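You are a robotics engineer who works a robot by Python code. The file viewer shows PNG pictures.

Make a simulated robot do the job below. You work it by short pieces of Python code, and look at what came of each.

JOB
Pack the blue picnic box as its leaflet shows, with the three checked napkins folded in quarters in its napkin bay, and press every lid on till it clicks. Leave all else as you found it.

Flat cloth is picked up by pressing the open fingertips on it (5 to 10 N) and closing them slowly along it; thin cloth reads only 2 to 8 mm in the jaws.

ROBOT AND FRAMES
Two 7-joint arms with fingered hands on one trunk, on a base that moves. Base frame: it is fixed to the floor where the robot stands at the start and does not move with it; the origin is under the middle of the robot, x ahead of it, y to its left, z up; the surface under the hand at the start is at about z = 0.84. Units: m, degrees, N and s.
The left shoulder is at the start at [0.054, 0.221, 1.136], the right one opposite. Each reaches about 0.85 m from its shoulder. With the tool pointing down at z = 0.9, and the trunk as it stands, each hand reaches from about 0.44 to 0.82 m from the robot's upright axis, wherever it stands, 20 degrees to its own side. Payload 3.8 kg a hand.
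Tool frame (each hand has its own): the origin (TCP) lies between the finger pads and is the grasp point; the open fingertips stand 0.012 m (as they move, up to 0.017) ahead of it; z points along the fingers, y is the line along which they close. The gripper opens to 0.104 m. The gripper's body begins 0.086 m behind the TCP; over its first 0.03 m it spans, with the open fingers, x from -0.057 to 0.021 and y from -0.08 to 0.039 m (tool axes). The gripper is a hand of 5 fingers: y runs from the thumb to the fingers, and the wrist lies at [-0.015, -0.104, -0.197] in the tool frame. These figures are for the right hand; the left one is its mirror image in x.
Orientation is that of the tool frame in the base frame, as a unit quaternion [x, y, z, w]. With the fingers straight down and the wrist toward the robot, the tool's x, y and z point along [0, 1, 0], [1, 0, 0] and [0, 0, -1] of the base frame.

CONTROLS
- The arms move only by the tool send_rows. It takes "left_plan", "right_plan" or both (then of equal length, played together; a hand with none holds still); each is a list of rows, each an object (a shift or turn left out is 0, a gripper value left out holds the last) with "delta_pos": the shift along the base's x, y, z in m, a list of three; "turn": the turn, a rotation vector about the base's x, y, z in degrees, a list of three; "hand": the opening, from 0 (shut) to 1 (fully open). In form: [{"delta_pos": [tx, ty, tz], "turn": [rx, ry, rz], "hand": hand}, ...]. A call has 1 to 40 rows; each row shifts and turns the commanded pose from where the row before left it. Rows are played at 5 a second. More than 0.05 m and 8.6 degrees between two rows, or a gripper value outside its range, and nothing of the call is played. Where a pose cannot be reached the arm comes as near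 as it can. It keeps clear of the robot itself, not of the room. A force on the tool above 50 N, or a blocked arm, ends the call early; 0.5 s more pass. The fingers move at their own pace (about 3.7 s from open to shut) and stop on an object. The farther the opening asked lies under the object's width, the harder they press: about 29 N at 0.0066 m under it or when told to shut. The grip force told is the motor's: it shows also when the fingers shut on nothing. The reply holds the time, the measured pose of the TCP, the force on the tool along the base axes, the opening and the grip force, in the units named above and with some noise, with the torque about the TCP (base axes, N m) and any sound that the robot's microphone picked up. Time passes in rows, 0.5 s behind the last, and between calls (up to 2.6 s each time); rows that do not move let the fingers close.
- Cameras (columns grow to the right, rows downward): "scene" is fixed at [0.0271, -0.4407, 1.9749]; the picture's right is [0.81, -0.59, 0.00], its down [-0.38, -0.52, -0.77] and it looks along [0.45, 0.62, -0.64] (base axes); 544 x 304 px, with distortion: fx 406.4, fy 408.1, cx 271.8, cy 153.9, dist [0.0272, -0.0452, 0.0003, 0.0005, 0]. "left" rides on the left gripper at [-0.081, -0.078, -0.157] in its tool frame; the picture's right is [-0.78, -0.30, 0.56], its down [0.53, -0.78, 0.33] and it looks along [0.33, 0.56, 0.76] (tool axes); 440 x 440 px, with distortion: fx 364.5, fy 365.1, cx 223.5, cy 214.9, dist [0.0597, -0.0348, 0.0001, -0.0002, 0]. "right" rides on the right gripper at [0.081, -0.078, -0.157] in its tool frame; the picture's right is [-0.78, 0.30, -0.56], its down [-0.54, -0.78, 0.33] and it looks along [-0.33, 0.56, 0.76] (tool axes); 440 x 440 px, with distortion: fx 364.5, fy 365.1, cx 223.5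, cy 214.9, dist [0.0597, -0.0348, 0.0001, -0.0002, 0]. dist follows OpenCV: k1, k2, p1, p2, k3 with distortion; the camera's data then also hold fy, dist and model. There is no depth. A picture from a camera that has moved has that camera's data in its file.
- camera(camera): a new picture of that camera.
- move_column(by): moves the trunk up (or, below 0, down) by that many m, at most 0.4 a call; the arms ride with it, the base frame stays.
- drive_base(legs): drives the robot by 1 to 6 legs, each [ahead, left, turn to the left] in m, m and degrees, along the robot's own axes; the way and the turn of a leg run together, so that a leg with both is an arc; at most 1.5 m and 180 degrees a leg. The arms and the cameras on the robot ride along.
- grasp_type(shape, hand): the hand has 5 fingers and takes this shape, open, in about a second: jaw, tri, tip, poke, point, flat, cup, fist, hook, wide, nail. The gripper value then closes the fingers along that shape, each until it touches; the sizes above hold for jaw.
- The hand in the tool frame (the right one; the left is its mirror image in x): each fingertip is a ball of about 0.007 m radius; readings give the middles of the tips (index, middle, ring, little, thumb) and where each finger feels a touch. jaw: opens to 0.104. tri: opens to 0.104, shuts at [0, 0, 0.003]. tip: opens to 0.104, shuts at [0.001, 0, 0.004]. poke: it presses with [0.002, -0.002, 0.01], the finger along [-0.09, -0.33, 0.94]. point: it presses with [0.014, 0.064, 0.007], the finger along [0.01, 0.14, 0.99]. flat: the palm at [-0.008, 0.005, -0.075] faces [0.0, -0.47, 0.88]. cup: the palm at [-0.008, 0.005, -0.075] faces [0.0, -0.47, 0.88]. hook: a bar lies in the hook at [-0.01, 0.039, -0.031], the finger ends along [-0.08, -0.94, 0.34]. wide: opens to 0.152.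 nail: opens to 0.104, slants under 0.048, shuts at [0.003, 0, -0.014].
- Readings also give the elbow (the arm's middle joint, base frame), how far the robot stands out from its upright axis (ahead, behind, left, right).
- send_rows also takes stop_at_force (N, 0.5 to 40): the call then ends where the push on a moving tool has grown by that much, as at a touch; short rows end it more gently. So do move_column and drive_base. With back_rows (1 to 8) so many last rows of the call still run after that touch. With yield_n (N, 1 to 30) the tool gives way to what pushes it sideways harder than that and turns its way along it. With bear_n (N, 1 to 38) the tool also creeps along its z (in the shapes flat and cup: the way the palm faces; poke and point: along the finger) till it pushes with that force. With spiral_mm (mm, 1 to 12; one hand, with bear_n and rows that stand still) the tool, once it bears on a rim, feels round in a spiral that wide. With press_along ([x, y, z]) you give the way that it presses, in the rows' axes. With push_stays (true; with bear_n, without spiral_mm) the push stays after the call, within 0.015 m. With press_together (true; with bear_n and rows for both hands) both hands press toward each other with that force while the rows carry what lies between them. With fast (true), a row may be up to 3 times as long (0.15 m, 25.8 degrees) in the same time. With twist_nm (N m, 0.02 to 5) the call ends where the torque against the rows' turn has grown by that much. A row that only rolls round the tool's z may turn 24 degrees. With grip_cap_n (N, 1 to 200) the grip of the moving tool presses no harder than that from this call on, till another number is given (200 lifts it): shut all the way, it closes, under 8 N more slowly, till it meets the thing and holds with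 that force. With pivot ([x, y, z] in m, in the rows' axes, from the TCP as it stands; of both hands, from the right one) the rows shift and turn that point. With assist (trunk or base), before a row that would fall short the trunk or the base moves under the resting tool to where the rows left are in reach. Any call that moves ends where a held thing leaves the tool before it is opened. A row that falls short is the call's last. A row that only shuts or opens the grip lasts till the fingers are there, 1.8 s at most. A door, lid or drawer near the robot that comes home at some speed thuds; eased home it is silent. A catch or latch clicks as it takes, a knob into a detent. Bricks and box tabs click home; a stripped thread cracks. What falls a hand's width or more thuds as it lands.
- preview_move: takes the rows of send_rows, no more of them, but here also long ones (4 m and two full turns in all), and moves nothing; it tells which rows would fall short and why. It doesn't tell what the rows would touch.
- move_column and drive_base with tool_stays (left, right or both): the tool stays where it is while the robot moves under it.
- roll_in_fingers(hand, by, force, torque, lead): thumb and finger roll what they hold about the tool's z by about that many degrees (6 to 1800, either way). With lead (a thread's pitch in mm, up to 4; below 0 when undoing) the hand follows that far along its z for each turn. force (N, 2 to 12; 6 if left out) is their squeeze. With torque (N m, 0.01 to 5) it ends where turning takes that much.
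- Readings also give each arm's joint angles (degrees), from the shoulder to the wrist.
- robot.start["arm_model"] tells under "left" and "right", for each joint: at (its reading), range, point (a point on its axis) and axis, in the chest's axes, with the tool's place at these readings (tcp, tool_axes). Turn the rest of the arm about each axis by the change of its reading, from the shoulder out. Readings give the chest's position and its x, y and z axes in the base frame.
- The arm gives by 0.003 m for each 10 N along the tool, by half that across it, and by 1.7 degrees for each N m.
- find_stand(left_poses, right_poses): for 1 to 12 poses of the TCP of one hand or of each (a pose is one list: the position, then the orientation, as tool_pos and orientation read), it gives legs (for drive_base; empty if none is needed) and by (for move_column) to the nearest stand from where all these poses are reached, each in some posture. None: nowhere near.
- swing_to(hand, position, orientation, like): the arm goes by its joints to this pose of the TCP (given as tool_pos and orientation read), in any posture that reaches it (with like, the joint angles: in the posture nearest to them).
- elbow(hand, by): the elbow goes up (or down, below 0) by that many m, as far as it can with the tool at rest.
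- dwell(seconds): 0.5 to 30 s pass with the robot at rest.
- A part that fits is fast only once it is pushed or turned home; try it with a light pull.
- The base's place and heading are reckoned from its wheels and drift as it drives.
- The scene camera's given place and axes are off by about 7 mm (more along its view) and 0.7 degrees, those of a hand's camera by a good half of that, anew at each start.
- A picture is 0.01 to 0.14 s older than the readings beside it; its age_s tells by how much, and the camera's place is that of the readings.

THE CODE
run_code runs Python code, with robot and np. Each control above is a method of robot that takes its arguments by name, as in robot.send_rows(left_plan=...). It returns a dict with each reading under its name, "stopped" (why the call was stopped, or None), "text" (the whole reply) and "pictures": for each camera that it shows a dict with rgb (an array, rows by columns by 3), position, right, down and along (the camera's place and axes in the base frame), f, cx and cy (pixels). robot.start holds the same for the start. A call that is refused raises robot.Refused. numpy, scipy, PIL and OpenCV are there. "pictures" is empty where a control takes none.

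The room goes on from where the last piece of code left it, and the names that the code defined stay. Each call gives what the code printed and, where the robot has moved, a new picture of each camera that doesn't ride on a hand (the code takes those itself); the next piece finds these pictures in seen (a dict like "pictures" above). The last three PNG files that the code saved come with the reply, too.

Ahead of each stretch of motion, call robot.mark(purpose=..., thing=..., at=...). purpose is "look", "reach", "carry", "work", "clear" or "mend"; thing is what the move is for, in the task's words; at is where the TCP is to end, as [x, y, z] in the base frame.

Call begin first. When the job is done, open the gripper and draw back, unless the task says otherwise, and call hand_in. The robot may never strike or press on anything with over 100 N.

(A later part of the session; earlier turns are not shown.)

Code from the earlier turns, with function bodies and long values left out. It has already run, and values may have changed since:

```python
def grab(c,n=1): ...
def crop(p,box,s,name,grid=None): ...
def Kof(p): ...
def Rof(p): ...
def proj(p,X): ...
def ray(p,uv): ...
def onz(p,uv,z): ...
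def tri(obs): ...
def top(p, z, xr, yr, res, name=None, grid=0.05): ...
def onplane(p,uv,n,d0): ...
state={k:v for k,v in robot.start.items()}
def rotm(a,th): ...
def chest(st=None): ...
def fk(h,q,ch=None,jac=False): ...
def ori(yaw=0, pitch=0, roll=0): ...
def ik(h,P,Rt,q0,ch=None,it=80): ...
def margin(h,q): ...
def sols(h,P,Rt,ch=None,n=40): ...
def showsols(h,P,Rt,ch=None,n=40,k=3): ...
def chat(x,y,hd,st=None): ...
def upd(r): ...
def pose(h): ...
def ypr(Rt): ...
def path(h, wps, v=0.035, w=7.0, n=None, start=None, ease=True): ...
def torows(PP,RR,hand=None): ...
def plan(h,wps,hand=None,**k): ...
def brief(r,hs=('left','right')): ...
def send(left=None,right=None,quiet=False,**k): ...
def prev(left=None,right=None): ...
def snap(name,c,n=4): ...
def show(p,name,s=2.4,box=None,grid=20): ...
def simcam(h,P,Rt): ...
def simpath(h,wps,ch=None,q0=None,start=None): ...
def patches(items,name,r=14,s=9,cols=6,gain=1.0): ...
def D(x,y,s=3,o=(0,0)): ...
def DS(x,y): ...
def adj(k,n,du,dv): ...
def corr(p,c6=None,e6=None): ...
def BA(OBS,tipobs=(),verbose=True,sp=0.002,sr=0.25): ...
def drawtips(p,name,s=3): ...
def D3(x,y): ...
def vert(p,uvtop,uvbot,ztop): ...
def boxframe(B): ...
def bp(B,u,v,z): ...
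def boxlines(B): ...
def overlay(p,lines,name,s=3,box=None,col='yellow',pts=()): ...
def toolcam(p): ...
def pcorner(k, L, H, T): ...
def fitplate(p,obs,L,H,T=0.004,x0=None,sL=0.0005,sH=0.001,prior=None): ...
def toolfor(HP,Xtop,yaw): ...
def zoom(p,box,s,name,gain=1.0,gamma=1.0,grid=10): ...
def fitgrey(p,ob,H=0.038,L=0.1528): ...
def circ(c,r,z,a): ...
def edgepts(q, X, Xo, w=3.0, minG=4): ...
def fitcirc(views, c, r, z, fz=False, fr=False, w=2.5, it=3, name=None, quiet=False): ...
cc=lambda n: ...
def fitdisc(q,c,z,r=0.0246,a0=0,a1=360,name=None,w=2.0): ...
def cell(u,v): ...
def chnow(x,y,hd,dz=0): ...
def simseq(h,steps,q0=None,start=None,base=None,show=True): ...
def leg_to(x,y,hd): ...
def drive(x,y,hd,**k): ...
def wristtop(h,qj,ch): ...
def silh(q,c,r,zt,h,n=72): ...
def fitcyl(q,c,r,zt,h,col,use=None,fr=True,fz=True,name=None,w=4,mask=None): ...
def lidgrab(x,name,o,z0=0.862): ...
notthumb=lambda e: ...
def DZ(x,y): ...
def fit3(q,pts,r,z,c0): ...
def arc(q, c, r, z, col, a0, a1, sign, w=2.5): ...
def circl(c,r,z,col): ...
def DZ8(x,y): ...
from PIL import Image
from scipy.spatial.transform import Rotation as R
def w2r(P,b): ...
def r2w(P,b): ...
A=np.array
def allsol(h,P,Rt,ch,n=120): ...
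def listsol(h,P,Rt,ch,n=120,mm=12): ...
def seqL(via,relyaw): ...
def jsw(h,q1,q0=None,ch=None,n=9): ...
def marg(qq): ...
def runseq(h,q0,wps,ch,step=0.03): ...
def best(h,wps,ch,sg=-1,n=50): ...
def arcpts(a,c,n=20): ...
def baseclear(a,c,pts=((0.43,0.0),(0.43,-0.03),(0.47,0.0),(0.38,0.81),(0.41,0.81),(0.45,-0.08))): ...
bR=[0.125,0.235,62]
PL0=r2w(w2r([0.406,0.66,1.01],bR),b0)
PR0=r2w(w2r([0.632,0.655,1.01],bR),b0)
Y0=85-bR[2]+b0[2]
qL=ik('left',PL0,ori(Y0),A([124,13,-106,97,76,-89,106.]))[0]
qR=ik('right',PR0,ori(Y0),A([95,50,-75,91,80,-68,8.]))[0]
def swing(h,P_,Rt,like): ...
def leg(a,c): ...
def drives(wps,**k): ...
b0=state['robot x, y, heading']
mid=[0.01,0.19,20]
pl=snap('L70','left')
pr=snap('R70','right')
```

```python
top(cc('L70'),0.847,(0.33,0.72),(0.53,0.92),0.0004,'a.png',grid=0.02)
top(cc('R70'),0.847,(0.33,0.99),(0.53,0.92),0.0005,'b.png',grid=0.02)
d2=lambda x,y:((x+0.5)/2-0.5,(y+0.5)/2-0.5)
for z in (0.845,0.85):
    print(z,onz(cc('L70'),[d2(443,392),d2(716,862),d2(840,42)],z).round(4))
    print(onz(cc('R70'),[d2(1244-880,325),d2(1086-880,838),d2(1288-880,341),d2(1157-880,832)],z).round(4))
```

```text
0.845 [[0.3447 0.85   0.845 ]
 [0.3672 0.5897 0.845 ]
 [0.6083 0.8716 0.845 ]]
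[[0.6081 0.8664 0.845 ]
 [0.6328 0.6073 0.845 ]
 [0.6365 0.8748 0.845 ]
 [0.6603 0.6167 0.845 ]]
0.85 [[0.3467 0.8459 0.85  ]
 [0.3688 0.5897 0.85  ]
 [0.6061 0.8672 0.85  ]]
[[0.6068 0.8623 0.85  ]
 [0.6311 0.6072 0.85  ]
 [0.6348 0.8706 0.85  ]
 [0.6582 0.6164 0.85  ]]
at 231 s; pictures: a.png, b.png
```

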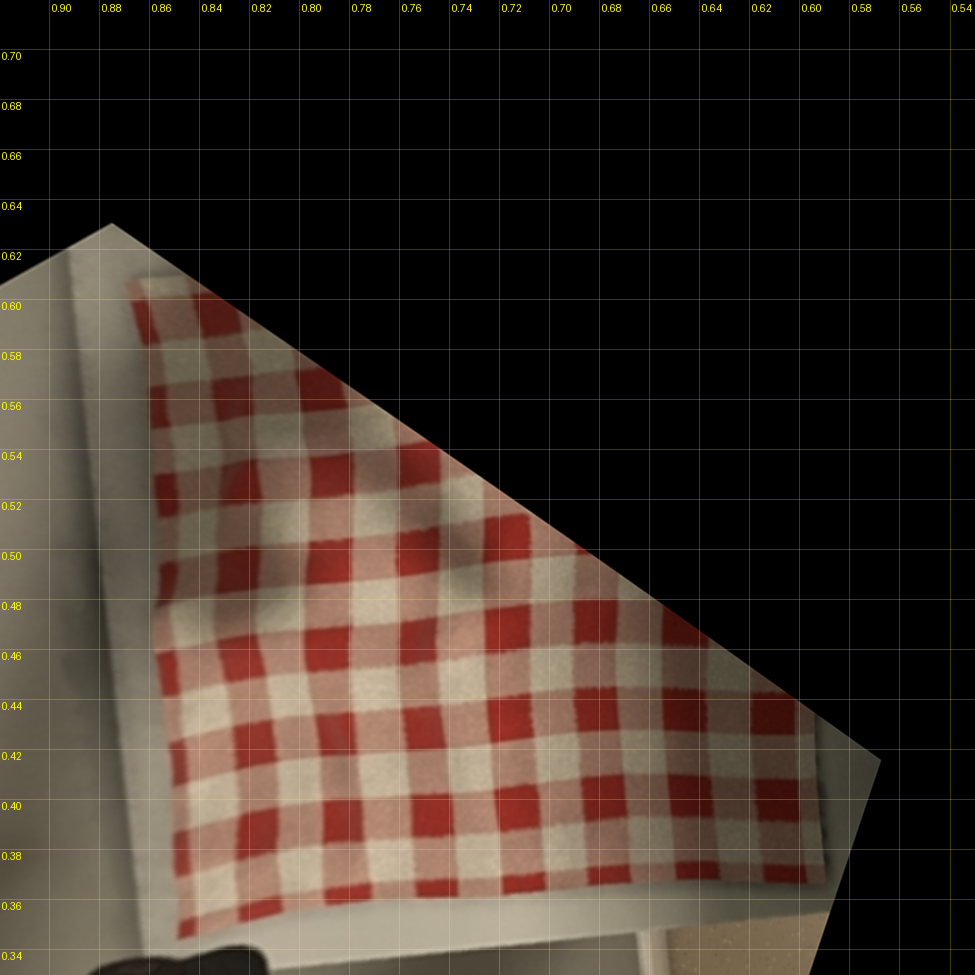

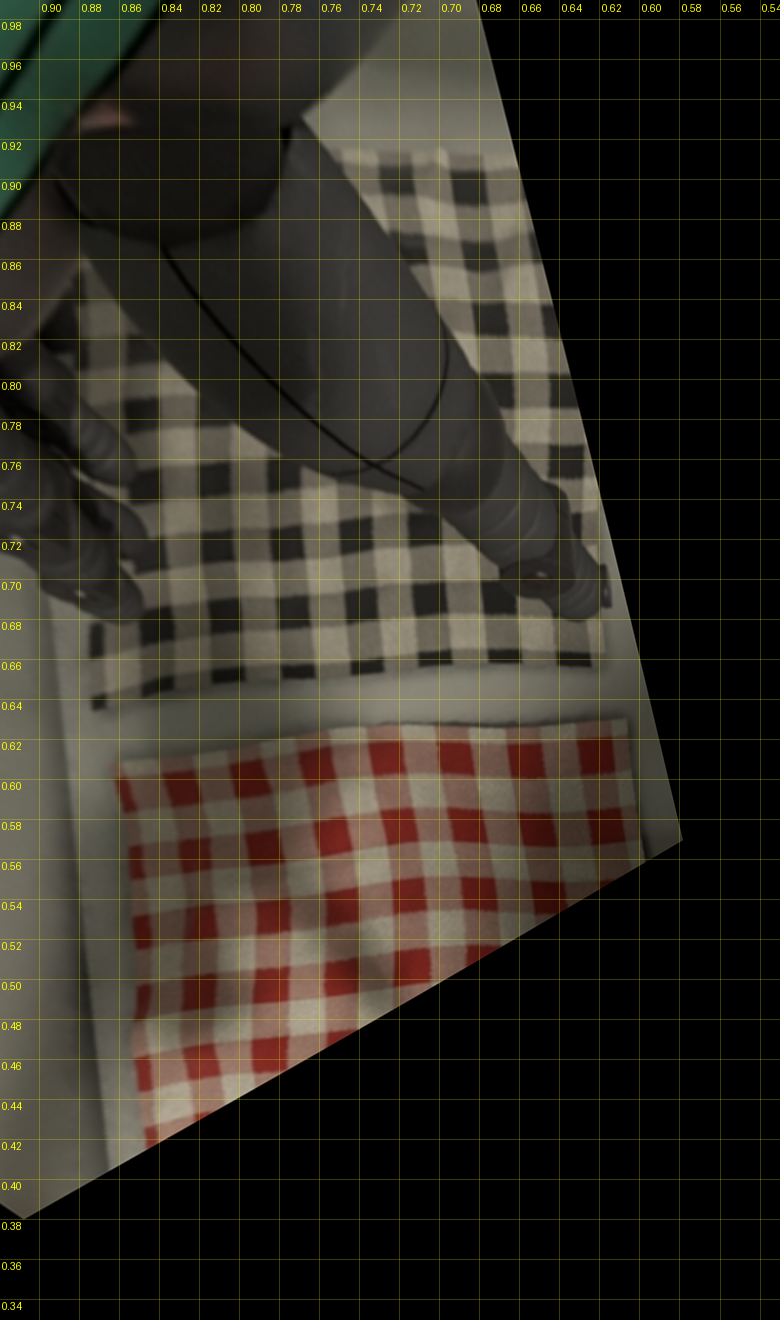

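```python
def plan2(wl,wr,hand=None,v=0.03,w=7.0,n=None,**k):
    if n is None: n=max(len(plan('left',wl,v=v,w=w,**k)),len(plan('right',wr,v=v,w=w,**k)))
    return plan('left',wl,hand=hand,n=n,**k),plan('right',wr,hand=hand,n=n,**k)
o=ori(93.5,1.3)
PL=A([0.384,0.721,0.857]);PR=A([0.603,0.7345,0.857])
up=lambda dz:A([0,0,dz])
rl,rr=plan2([(PL+up(0.04),o),(PL+up(0.008),o)],[(PR+up(0.04),o),(PR+up(0.008),o)],hand=0.5,v=0.022)
print(len(rl),len(rr),rl[0],rl[-1])
prev(left=rl,right=rr)
robot.mark(purpose='reach',thing='red checked napkin',at=list(map(float,PL)))
send(left=rl+[{}],right=rr+[{}])
def both(name,box=None):
    pl=snap('L'+name,'left'); pr=snap('R'+name,'right')
    Image.fromarray(np.clip(np.hstack([pl['rgb'],pr['rgb']])*1.25,0,255).astype('uint8')).resize((1760,880),Image.LANCZOS).save('a.png')
both('71')
print(state['left_fingertips'],state['right_fingertips'])
```

```text
10 10 {'delta_pos': [-0.00026519977760502966, 0.004659938949345133, -0.005666137957734518], 'turn': [0.06954428523616699, 0.012915441249064841, 0.3238077061953411], 'hand': 0.5} {'delta_pos': [0.0, 0.0, -0.0067377068006436724], 'turn': [0.0, 0.0, 0.0]}
every row is in reach
left [0.3834 0.7213 0.865 ] ypr [93.4  1.3  0.1] F [0.0, -0.1, 0.4] open 0.0517 grip 0.0 q [ 107.    7. -113.   87.   63.  -83.  115.] elb [0.0669, 0.6459, 1.172]
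right [0.6027 0.7348 0.8647] ypr [93.7  1.3 -0. ] F [0.0, -0.6, -0.3] open 0.0524 grip 0.0 q [ 79.  46. -73.  76.  77. -51.  -1.] elb [0.6101, 0.2991, 1.0718]
  t 234.1 stopped None ["left joints allow a turn about the tool's z of: [80.0, -70.0]", "right joints allow a turn about the tool's z of: [130.0, -50.0]"]
[[-0.0098, 0.0327, 0.0039], [0.0087, 0.0327, 0.0047], [0.0256, -0.0068, -0.0553], [0.0362, -0.008, -0.0611], [0.0, -0.0335, 0.003]] [[0.0065, 0.033, 0.0041], [-0.0107, 0.034, 0.004], [-0.0262, 0.0339, 0.0009], [-0.0426, 0.0349, -0.0126], [0.0005, -0.0345, 0.0021]]
at 234 s; pictures: scene, a.png
```

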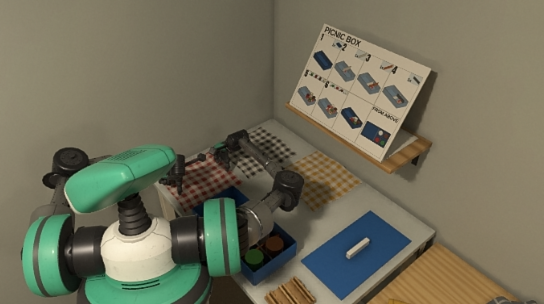

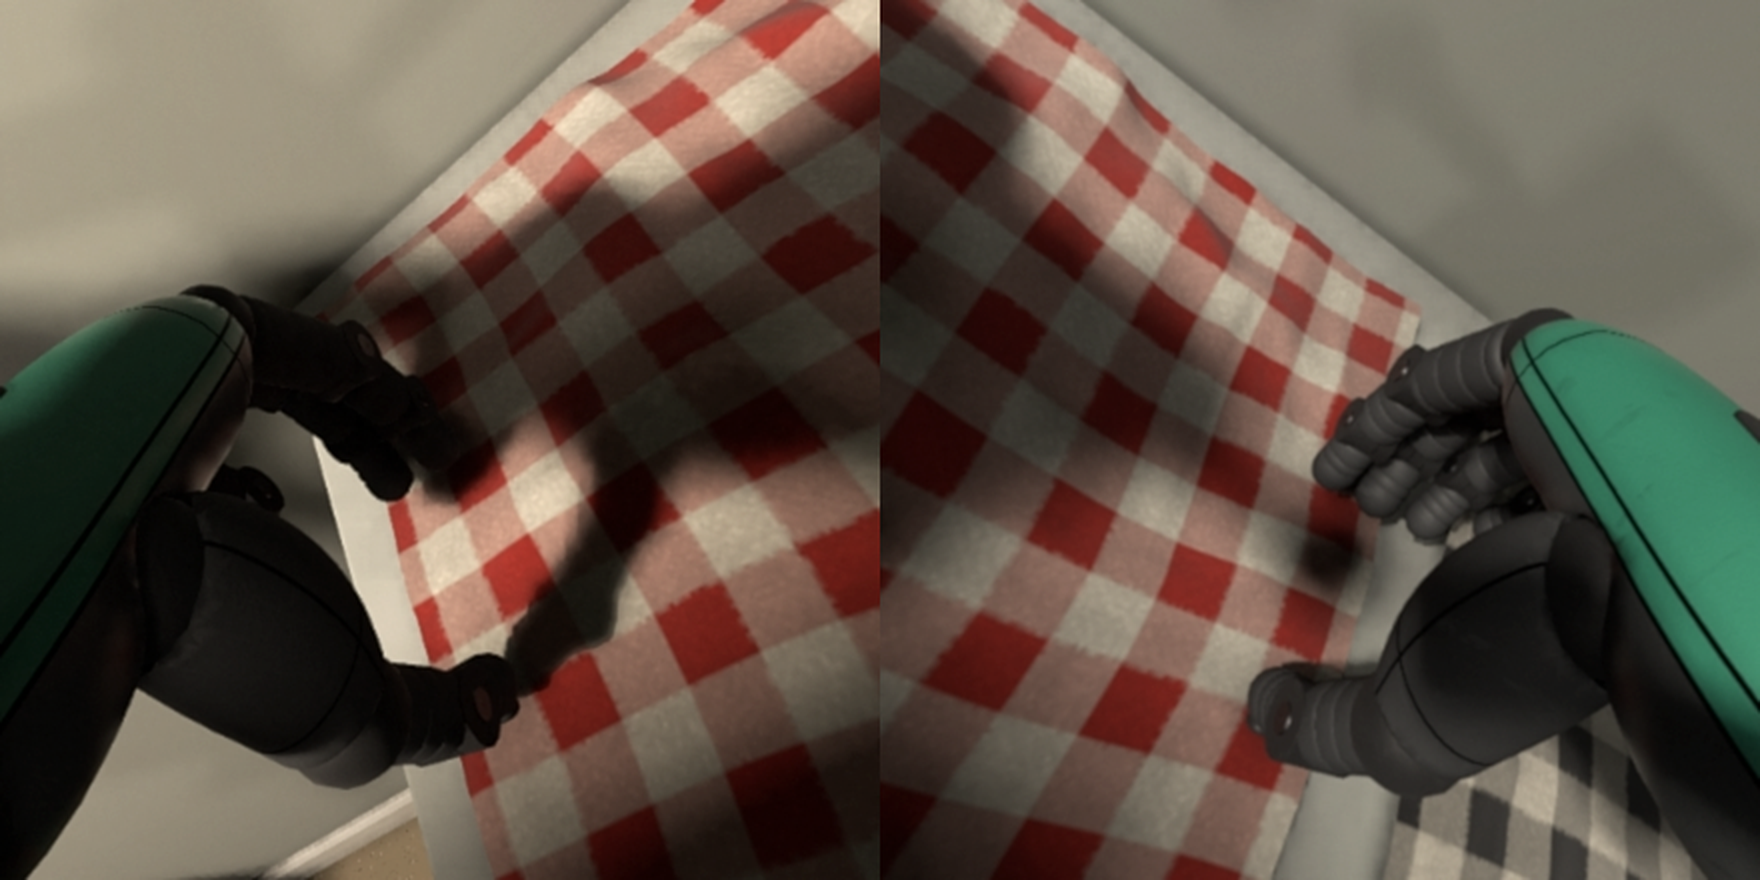

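```python
top(cc('L71'),0.846,(0.33,0.50),(0.62,0.88),0.0003,'b.png',grid=0.02)
top(cc('R71'),0.846,(0.50,0.67),(0.62,0.88),0.0003,'c.png',grid=0.02)
robot.mark(purpose='work',thing='red checked napkin',at=list(map(float,PL)))
send(left=[{}]*6,right=[{}]*6,bear_n=7,grip_cap_n=25)
print(state['left_ft_torque'],state['right_ft_torque'])
both('72')
```

```text
left [0.3835 0.7211 0.8557] ypr [93.3  1.3 -0.2] F [-0.1, 0.1, 6.3] open 0.0519 grip 0.0 q [ 106.    7. -113.   86.   62.  -82.  115.] elb [0.0689, 0.6471, 1.1661]
right [0.602  0.7357 0.8547] ypr [93.7  1.3 -0. ] F [-0.2, -0.9, 6.9] open 0.0524 grip 0.0 q [ 78.  45. -73.  75.  77. -50.  -2.] elb [0.6077, 0.301, 1.0678]
  t 235.4 stopped None ['left_mean force: [0.04, -0.09, 1.87]', 'right_mean force: [0.15, -0.5, 1.3]', 'right_touch: [-, -, -, -, [0.0034, -0.0385, 0.0124]]', "left joints allow a turn about the tool's z of: [80.0, -70.0]", "right joints allow a turn about the tool's z of: [130.0, -50.0]"]
[-0.22, -0.09, -0.01] [-0.16, 0.01, -0.03]
at 235 s; pictures: scene, b.png, c.png, a.png
```

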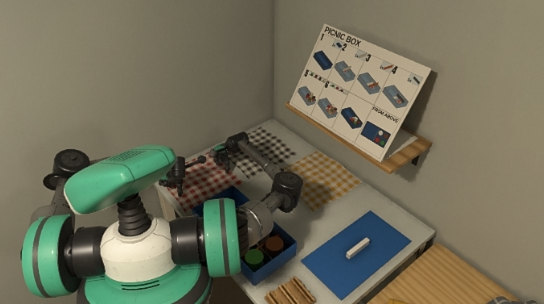

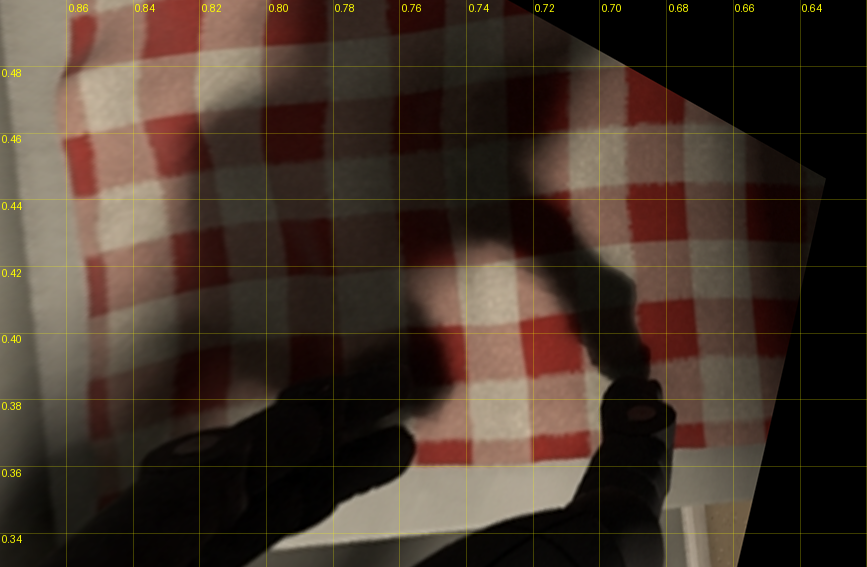

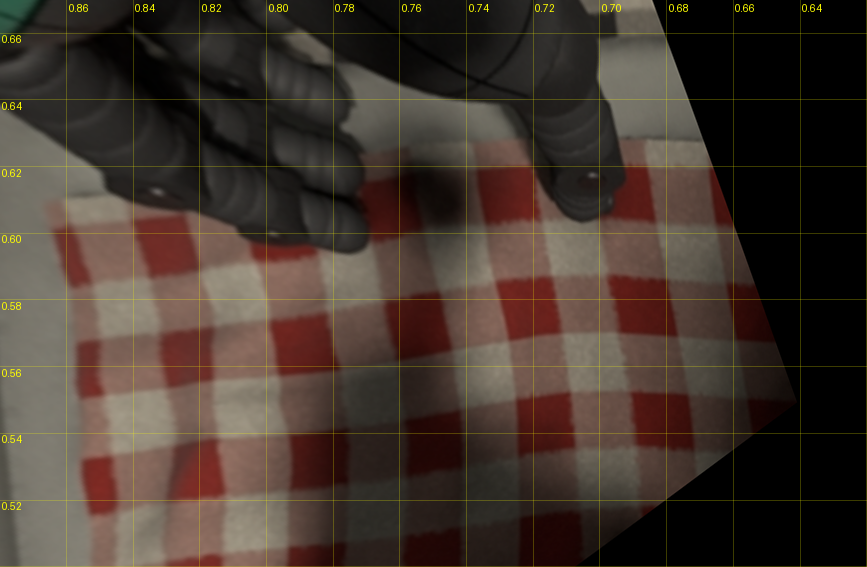

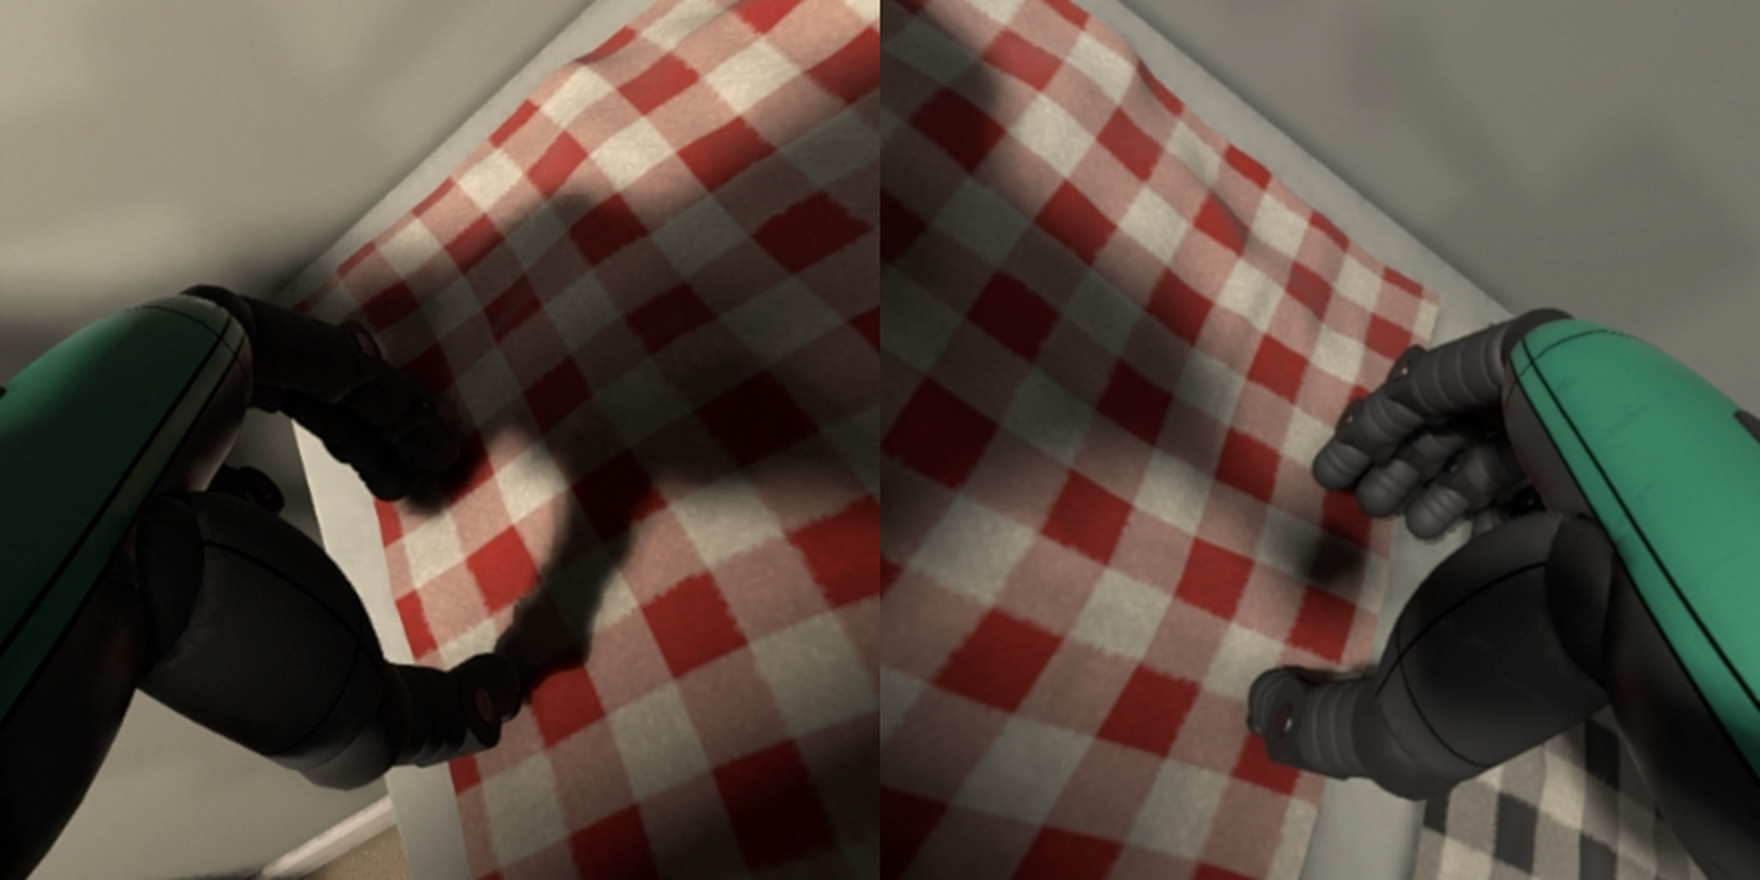

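```python
def dturn(Ra,Rb): return [float(x) for x in np.degrees(R.from_matrix(Rb@Ra.T).as_rotvec())]
tl=dturn(ori(93.5,1.3),ori(93.5,0.0)); tr=dturn(ori(93.5,1.3),ori(93.5,0.3))
send(left=[{'turn':tl},{},{}],right=[{'turn':tr},{},{}],bear_n=7)
print(state['left_ft_torque'],state['right_ft_torque'])
```

```text
left [0.3837 0.7223 0.8557] ypr [93.4 -0.1 -0.5] F [0.6, 0.4, 6.8] open 0.053 grip 0.1 q [ 106.    7. -112.   86.   63.  -81.  114.] elb [0.0659, 0.6482, 1.1642]
right [0.6018 0.7363 0.8542] ypr [93.7  0.3  0.1] F [-0.1, -0.5, 6.2] open 0.0525 grip 0.1 q [ 78.  44. -73.  74.  77. -51.  -2.] elb [0.6071, 0.3039, 1.0679]
  t 236.2 stopped None ['left_mean force: [0.62, 0.32, 6.62]', 'right_mean force: [0.25, -0.29, 6.7]', "left joints allow a turn about the tool's z of: [80.0, -70.0]", "right joints allow a turn about the tool's z of: [120.0, -50.0]"]
[-0.23, -0.04, 0.02] [0.2, 0.01, -0.01]
at 236 s; pictures: scene
```

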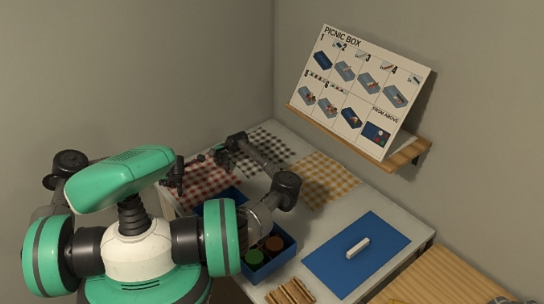

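```python
tl=dturn(ori(93.5,0),ori(93.5,-0.4)); tr=dturn(ori(93.5,0.3),ori(93.5,0.6))
hs=list(np.linspace(0.5,0.0,12)[1:])
rl=[{'hand':float(x)} for x in hs]+[{},{}]; rr=[dict(x) for x in rl]
rl[0]['turn']=tl; rr[0]['turn']=tr
send(left=rl,right=rr,bear_n=7)
print(state['left_ft_torque'],state['right_ft_torque'])
print(state['left_fingertips'],state['right_fingertips'])
both('73')
```

```text
left [0.3841 0.7216 0.8556] ypr [93.4 -0.2 -0.3] F [0.1, -1.4, 6.1] open 0.0359 grip 0.2 q [ 106.    7. -112.   85.   63.  -82.  114.] elb [0.0659, 0.6482, 1.1642]
right [0.6016 0.7373 0.855 ] ypr [93.7  1.  -0.1] F [0.2, -1.2, 5.4] open 0.0382 grip 0.0 q [ 78.  45. -73.  74.  77. -50.  -2.] elb [0.607, 0.3032, 1.0681]
  t 237.4 stopped stopped in row 3 (left hand): the held thing left the tool; the commanded pose is now the measured one ['left_mean force: [0.6, 0.63, 3.57]', 'right_mean force: [-0.44, 0.12, 4.52]', "left joints allow a turn about the tool's z of: [80.0, -70.0]", "right joints allow a turn about the tool's z of: [120.0, -50.0]", 'stopped in row 3 (left hand): the held thing left the tool; the commanded pose is now the measured one']
[0.2, -0.04, 0.01] [0.19, -0.01, -0.03]
[[-0.0087, 0.0279, 0.0042], [0.0084, 0.026, 0.004], [0.025, -0.007, -0.0558], [0.0364, -0.0079, -0.062], [-0.0008, -0.0257, 0.0032]] [[0.0054, 0.0319, 0.0048], [-0.0113, 0.0261, 0.005], [-0.0267, 0.027, -0.0007], [-0.0427, 0.0272, -0.0122], [0.0002, -0.0288, 0.0035]]
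at 238 s; pictures: scene, a.png
```

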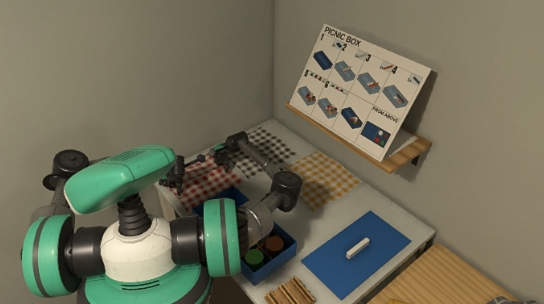

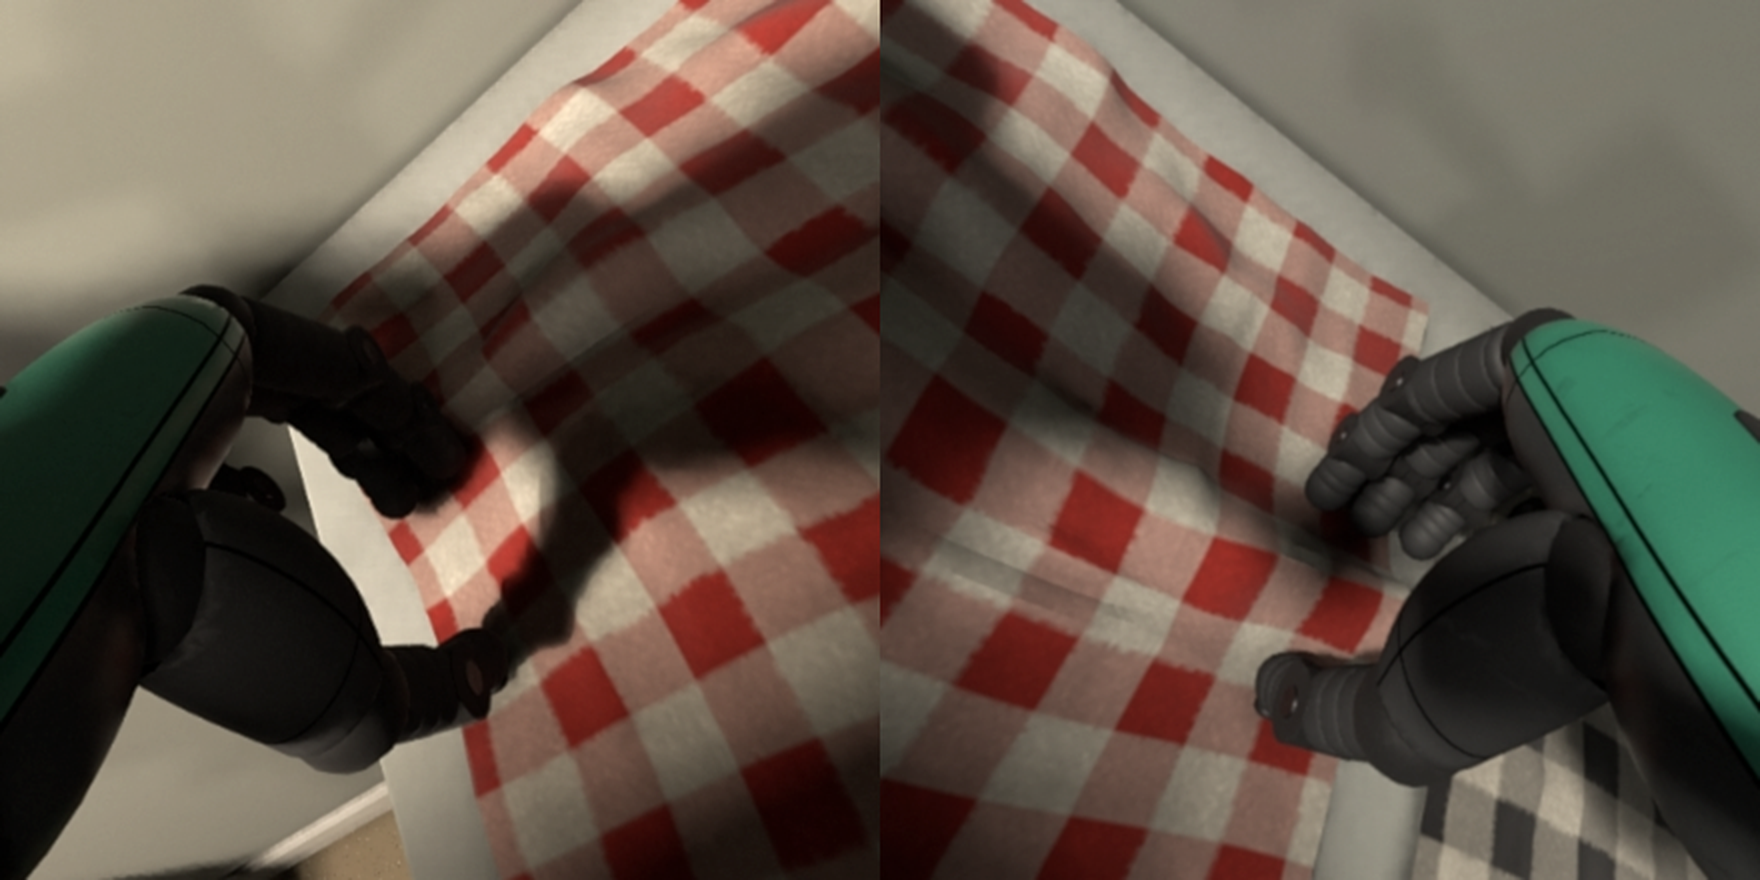

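```python
rl=[{'hand':0.0}]+[{}]*3
send(left=rl,right=rl,bear_n=7)
print(state['left_ft_torque'],state['right_ft_torque'])
print(state['left_fingertips'],state['right_fingertips'])
both('74')
```

```text
left [0.3843 0.7217 0.8555] ypr [93.4 -0.2 -0.2] F [0.4, 0.2, 5.3] open 0.0377 grip 0.0 q [ 106.    7. -112.   85.   63.  -82.  114.] elb [0.0671, 0.6483, 1.1638]
right [0.6011 0.7375 0.8545] ypr [93.7  1.  -0.1] F [-0.4, -1.1, 7.1] open 0.0 grip 24.7 q [ 78.  44. -73.  74.  77. -50.  -2.] elb [0.607, 0.3031, 1.0669]
  t 243.7 stopped None ['left_mean force: [0.37, 0.01, 7.07]', 'right_mean force: [-0.45, -0.83, 7.16]', 'right_touch: [-, -, -, -, [0.0022, -0.0104, 0.0121]]', "left joints allow a turn about the tool's z of: [80.0, -70.0]", "right joints allow a turn about the tool's z of: [120.0, -50.0]"]
[0.11, -0.03, -0.03] [0.09, -0.01, -0.02]
[[-0.0089, 0.0254, 0.0041], [0.0084, 0.026, 0.004], [0.0253, -0.0071, -0.0557], [0.0364, -0.0079, -0.062], [-0.0004, -0.0272, 0.0034]] [[0.0068, 0.0028, 0.004], [-0.0121, 0.001, 0.0039], [-0.0264, -0.0004, 0.0013], [-0.0426, 0.0016, -0.0123], [-0.0008, -0.007, 0.0035]]
at 244 s; pictures: scene, a.png
```

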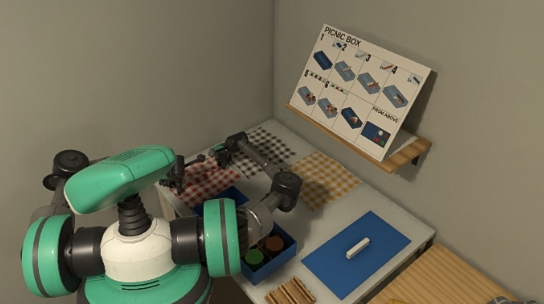

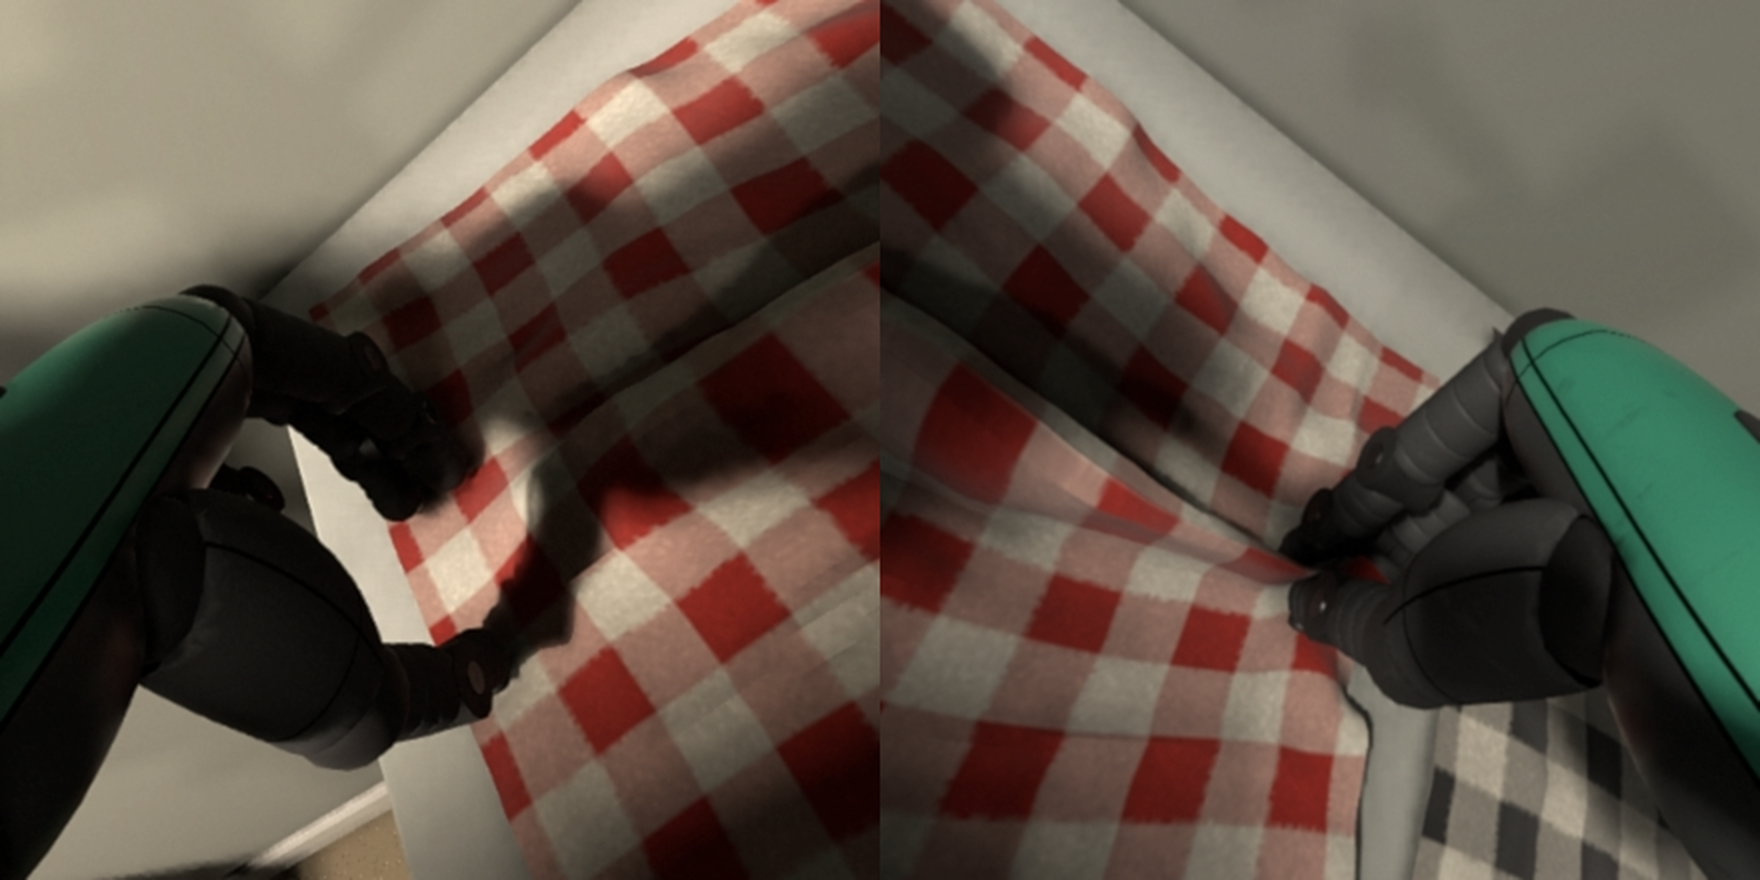

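```python
print(state['text'])
send(left=[{'hand':0.2},{'hand':0.0},{}],bear_n=7,grip_cap_n=25)
print(state['left_ft_torque'],state['right_ft_torque'])
print(state['left_fingertips'],state['right_fingertips'])
both('75')
```

```text
t: 243.7
left_tool_pos: [0.3843, 0.7217, 0.8555]
left_orientation: [-0.03, 1.0, -0.002, 0.002]
left_wrist_force: [0.4, 0.2, 5.3]
left_mean force: [0.37, 0.01, 7.07]
left_ft_torque: [0.11, -0.03, -0.03]
left_opening: 0.0377
left_grip_force: 0.0
left_shape: tri
left_fingertips: [[-0.0089, 0.0254, 0.0041], [0.0084, 0.026, 0.004], [0.0253, -0.0071, -0.0557], [0.0364, -0.0079, -0.062], [-0.0004, -0.0272, 0.0034]]
left_joint angles: [105.5, 7.1, -112.3, 85.2, 63.3, -81.6, 113.5]
left_elbow: [0.0671, 0.6483, 1.1638]
right_tool_pos: [0.6011, 0.7375, 0.8545]
right_orientation: [-0.032, 0.999, 0.009, 0.001]
right_wrist_force: [-0.4, -1.1, 7.1]
right_mean force: [-0.45, -0.83, 7.16]
right_ft_torque: [0.09, -0.01, -0.02]
right_opening: 0.0
right_grip_force: 24.7
right_shape: jaw
right_fingertips: [[0.0068, 0.0028, 0.004], [-0.0121, 0.001, 0.0039], [-0.0264, -0.0004, 0.0013], [-0.0426, 0.0016, -0.0123], [-0.0008, -0.007, 0.0035]]
right_touch: [-, -, -, -, [0.0022, -0.0104, 0.0121]]
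right_joint angles: [78.0, 44.5, -73.0, 74.3, 76.7, -50.3, -2.1]
right_elbow: [0.607, 0.3031, 1.0669]
left joints allow a turn about the tool's z of: [80.0, -70.0]
right joints allow a turn about the tool's z of: [120.0, -50.0]
trunk travel left (down, up): [-0.218, 0.238]
robot x, y, heading: [0.123, 0.2349, 64.5]
stands out: [0.71, 0.37, 0.34, 0.48]
chest position: [0.1294, 0.2477, 1.145]
chest axes: [[0.429, 0.8911, -0.1478], [-0.9011, 0.4337, -0.0002], [0.0639, 0.1333, 0.989]]
left [0.3842 0.7225 0.8558] ypr [93.6 -0.2 -0.3] F [-0.4, 0.1, 7.0] open 0.0371 grip 0.0 q [ 105.    7. -112.   85.   63.  -82.  114.] elb [0.0661, 0.648, 1.1629]
  t 254.2 stopped None ['left_mean force: [0.61, 0.24, 7.11]', 'right_mean force: [-0.45, -0.67, 6.78]', 'right_touch: [-, -, -, -, [0.0023, -0.0098, 0.0114]]', "left joints allow a turn about the tool's z of: [80.0, -70.0]"]
[0.12, -0.09, -0.02] [0.06, -0.02, -0.02]
[[-0.0092, 0.0244, 0.0038], [0.0094, 0.0273, 0.0043], [0.0253, -0.0071, -0.0557], [0.0364, -0.0079, -0.062], [-0.0004, -0.0272, 0.0034]] [[0.0068, 0.0028, 0.004], [-0.0121, 0.001, 0.0039], [-0.0264, -0.0004, 0.0013], [-0.0426, 0.0016, -0.0123], [-0.0008, -0.007, 0.0035]]
at 254 s; pictures: scene, a.png
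```

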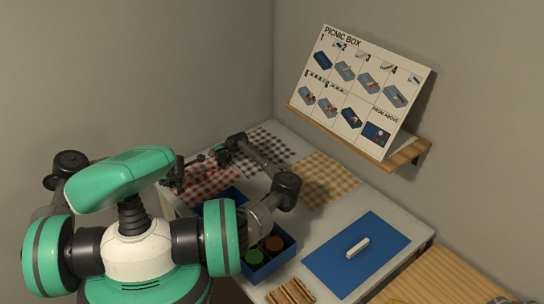

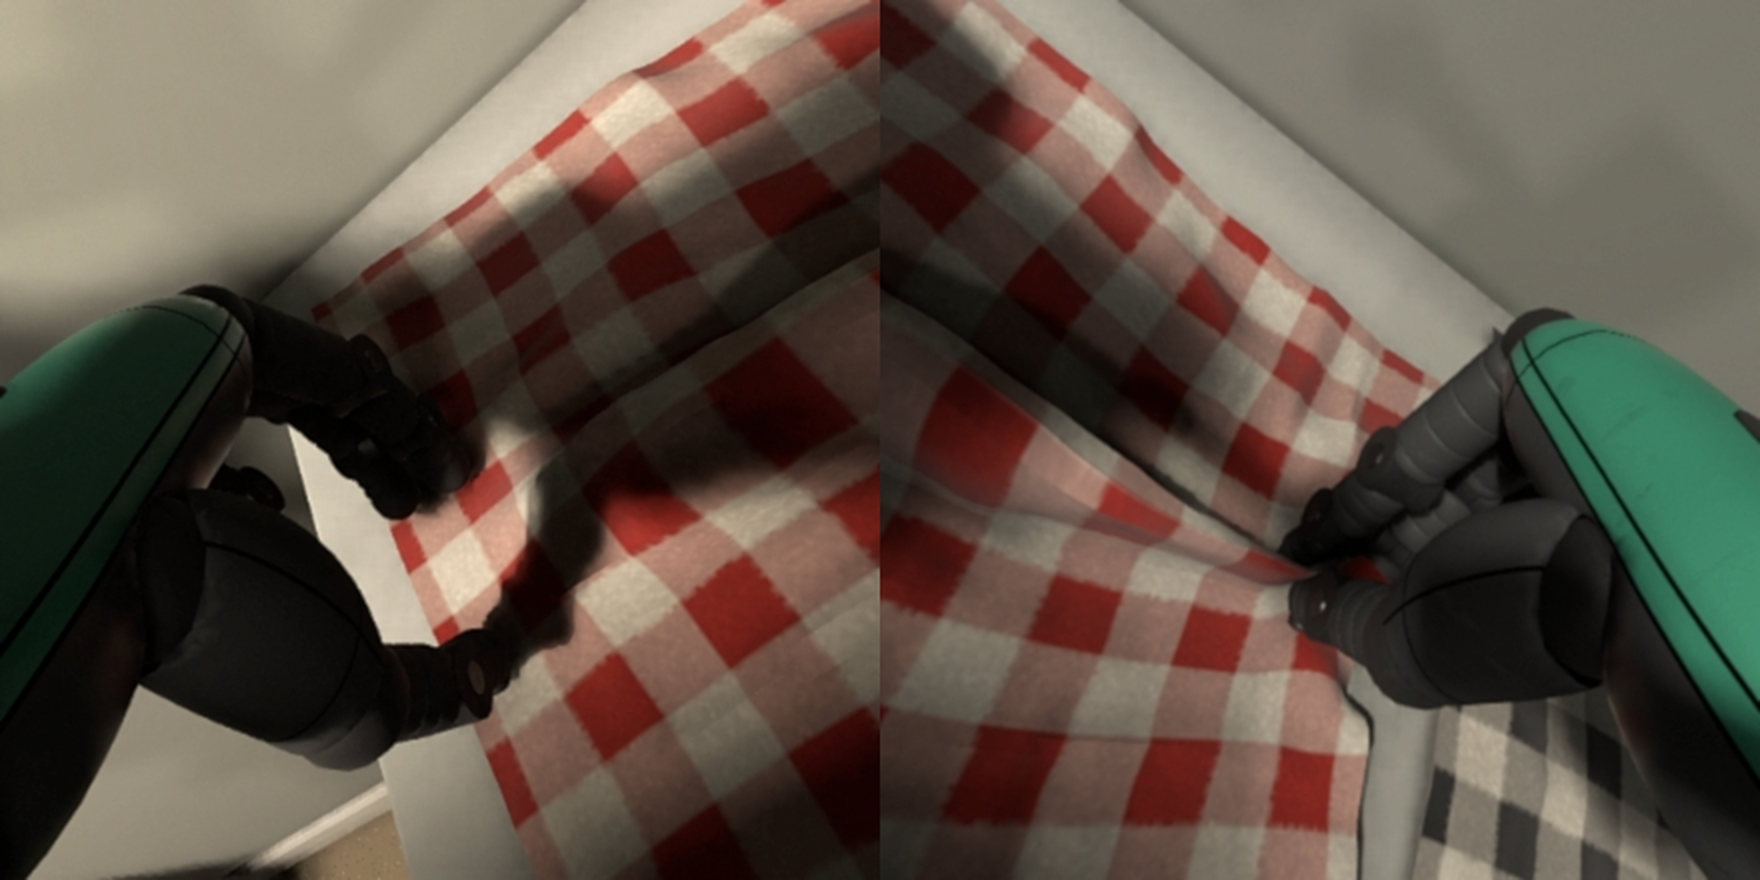

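```python
send(left=[{'hand':0.43},{}],bear_n=5)
print(state['left_fingertips'])
send(left=[{'hand':0.0},{}],bear_n=6)
print(state['left_ft_torque'],state['right_ft_torque'])
print(state['left_fingertips'],state['right_fingertips'])
both('76')
```

```text
left [0.3837 0.7222 0.8557] ypr [93.6 -0.2 -0.3] F [0.2, 0.7, 6.7] open 0.0467 grip 0.1 q [ 105.    7. -112.   85.   63.  -82.  114.] elb [0.0661, 0.648, 1.1629]
  t 255.3 stopped None ['left_mean force: [0.49, 0.43, 6.1]', 'right_mean force: [-0.58, -0.92, 6.92]', 'right_touch: [-, -, -, -, [0.0025, -0.0097, 0.0116]]', "left joints allow a turn about the tool's z of: [80.0, -70.0]"]
[[-0.0084, 0.0313, 0.0039], [0.0088, 0.0288, 0.0045], [0.0253, -0.0071, -0.0557], [0.0364, -0.0079, -0.062], [0.0005, -0.033, 0.0029]]
left [0.3836 0.7221 0.8543] ypr [93.6 -0.2 -0.2] F [-0.9, -0.5, 7.2] open 0.0138 grip 25.1 q [ 105.    7. -112.   85.   63.  -82.  114.] elb [0.066, 0.648, 1.1621]
  t 256.5 stopped None ['left_mean force: [-0.41, -0.18, 3.64]', 'right_mean force: [-0.54, -1.05, 6.91]', "left joints allow a turn about the tool's z of: [80.0, -70.0]"]
[0.12, -0.04, 0.03] [0.09, -0.04, -0.02]
[[-0.0081, 0.0118, 0.0029], [0.0093, 0.0073, 0.0004], [0.0238, -0.007, -0.0631], [0.0359, -0.0079, -0.0675], [-0.0031, -0.0002, -0.0031]] [[0.0068, 0.0028, 0.004], [-0.0121, 0.001, 0.0039], [-0.0264, -0.0004, 0.0013], [-0.0426, 0.0016, -0.0123], [-0.0008, -0.007, 0.0035]]
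at 257 s; pictures: scene, a.png
```

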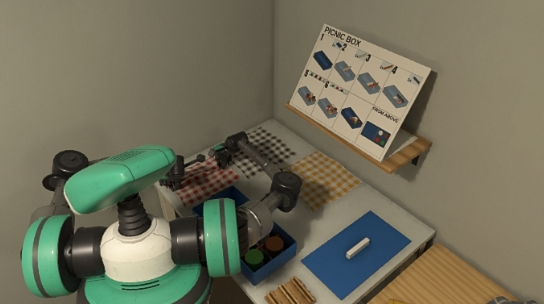

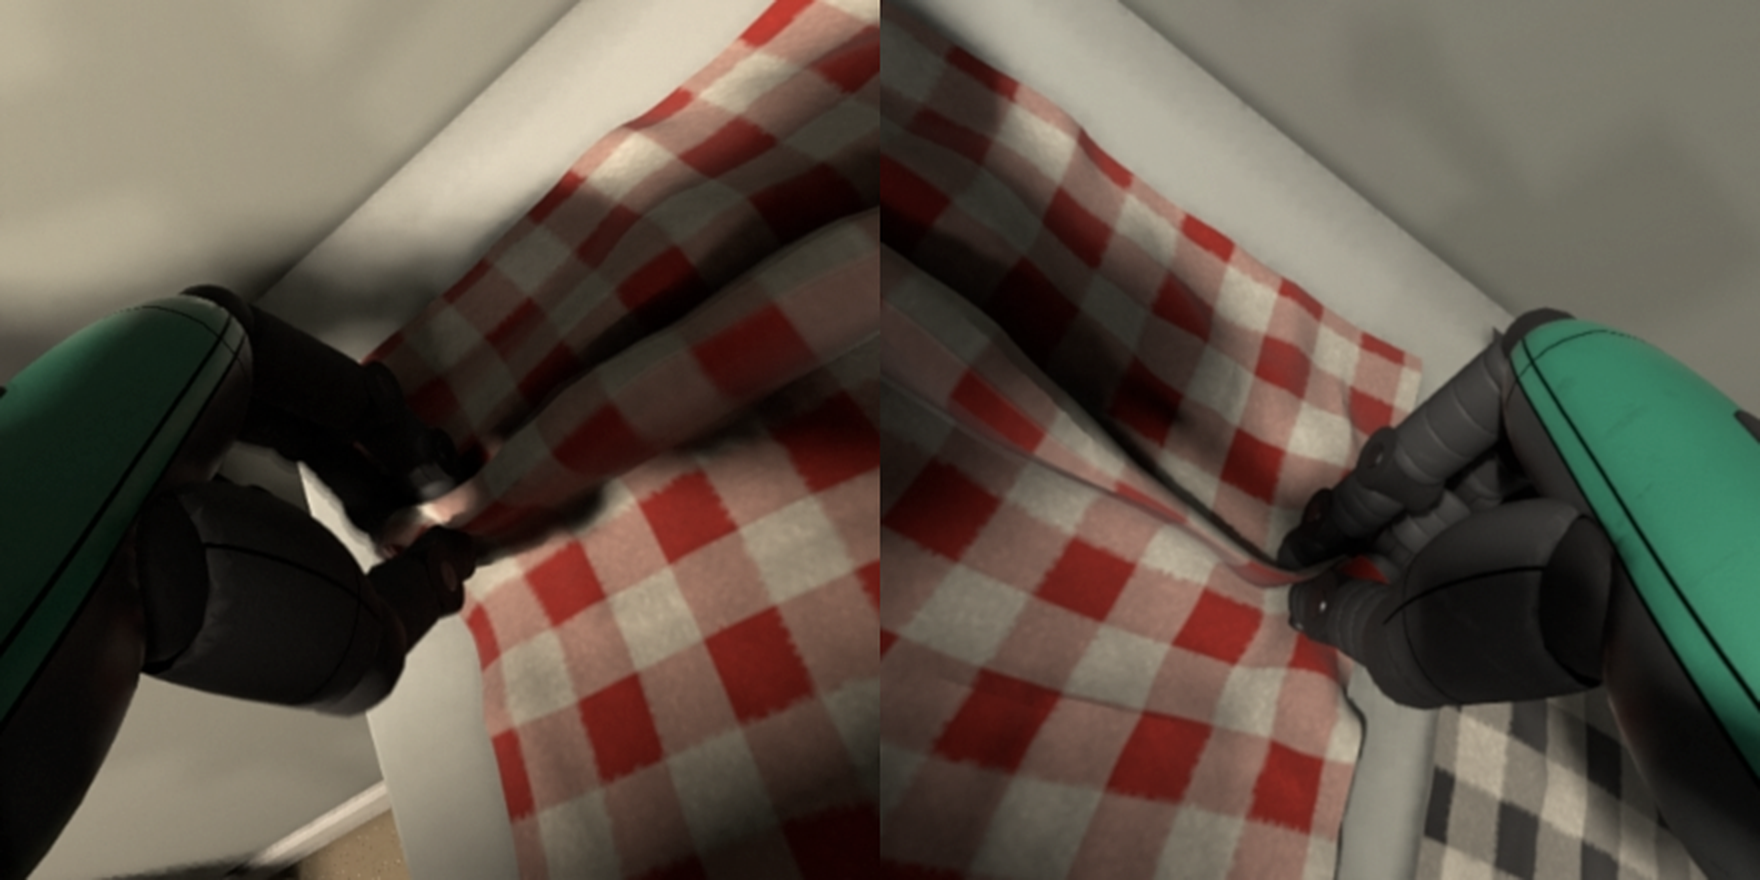

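```python
robot.mark(purpose='work',thing='red checked napkin',at=[0.382,0.765,0.99])
ey=A([-np.sin(np.radians(3.5)),np.cos(np.radians(3.5)),0])
PL=pose('left')[0];PR=pose('right')[0]
o=ori(93.5,0)
rl,rr=plan2([(PL+up(0.05),o)],[(PR+up(0.05),o)],v=0.012)
send(left=rl,right=rr)
both('77')
```

```text
left [0.3852 0.7226 0.9015] ypr [93.4 -0.2  0.4] F [2.9, -0.2, -0.1] open 0.0 grip 25.6 q [ 109.    8. -108.   87.   66.  -86.  110.] elb [0.0599, 0.648, 1.183]
right [0.601  0.7377 0.8991] ypr [93.7 -0.4  0.4] F [-2.9, -0.8, -0.6] open 0.0 grip 25.1 q [ 82.  45. -71.  75.  78. -57.  -1.] elb [0.609, 0.3071, 1.083]
  t 258.8 stopped None ["left joints allow a turn about the tool's z of: [170.0, -70.0]", "right joints allow a turn about the tool's z of: [120.0, -50.0]"]
at 259 s; pictures: scene, a.png
```

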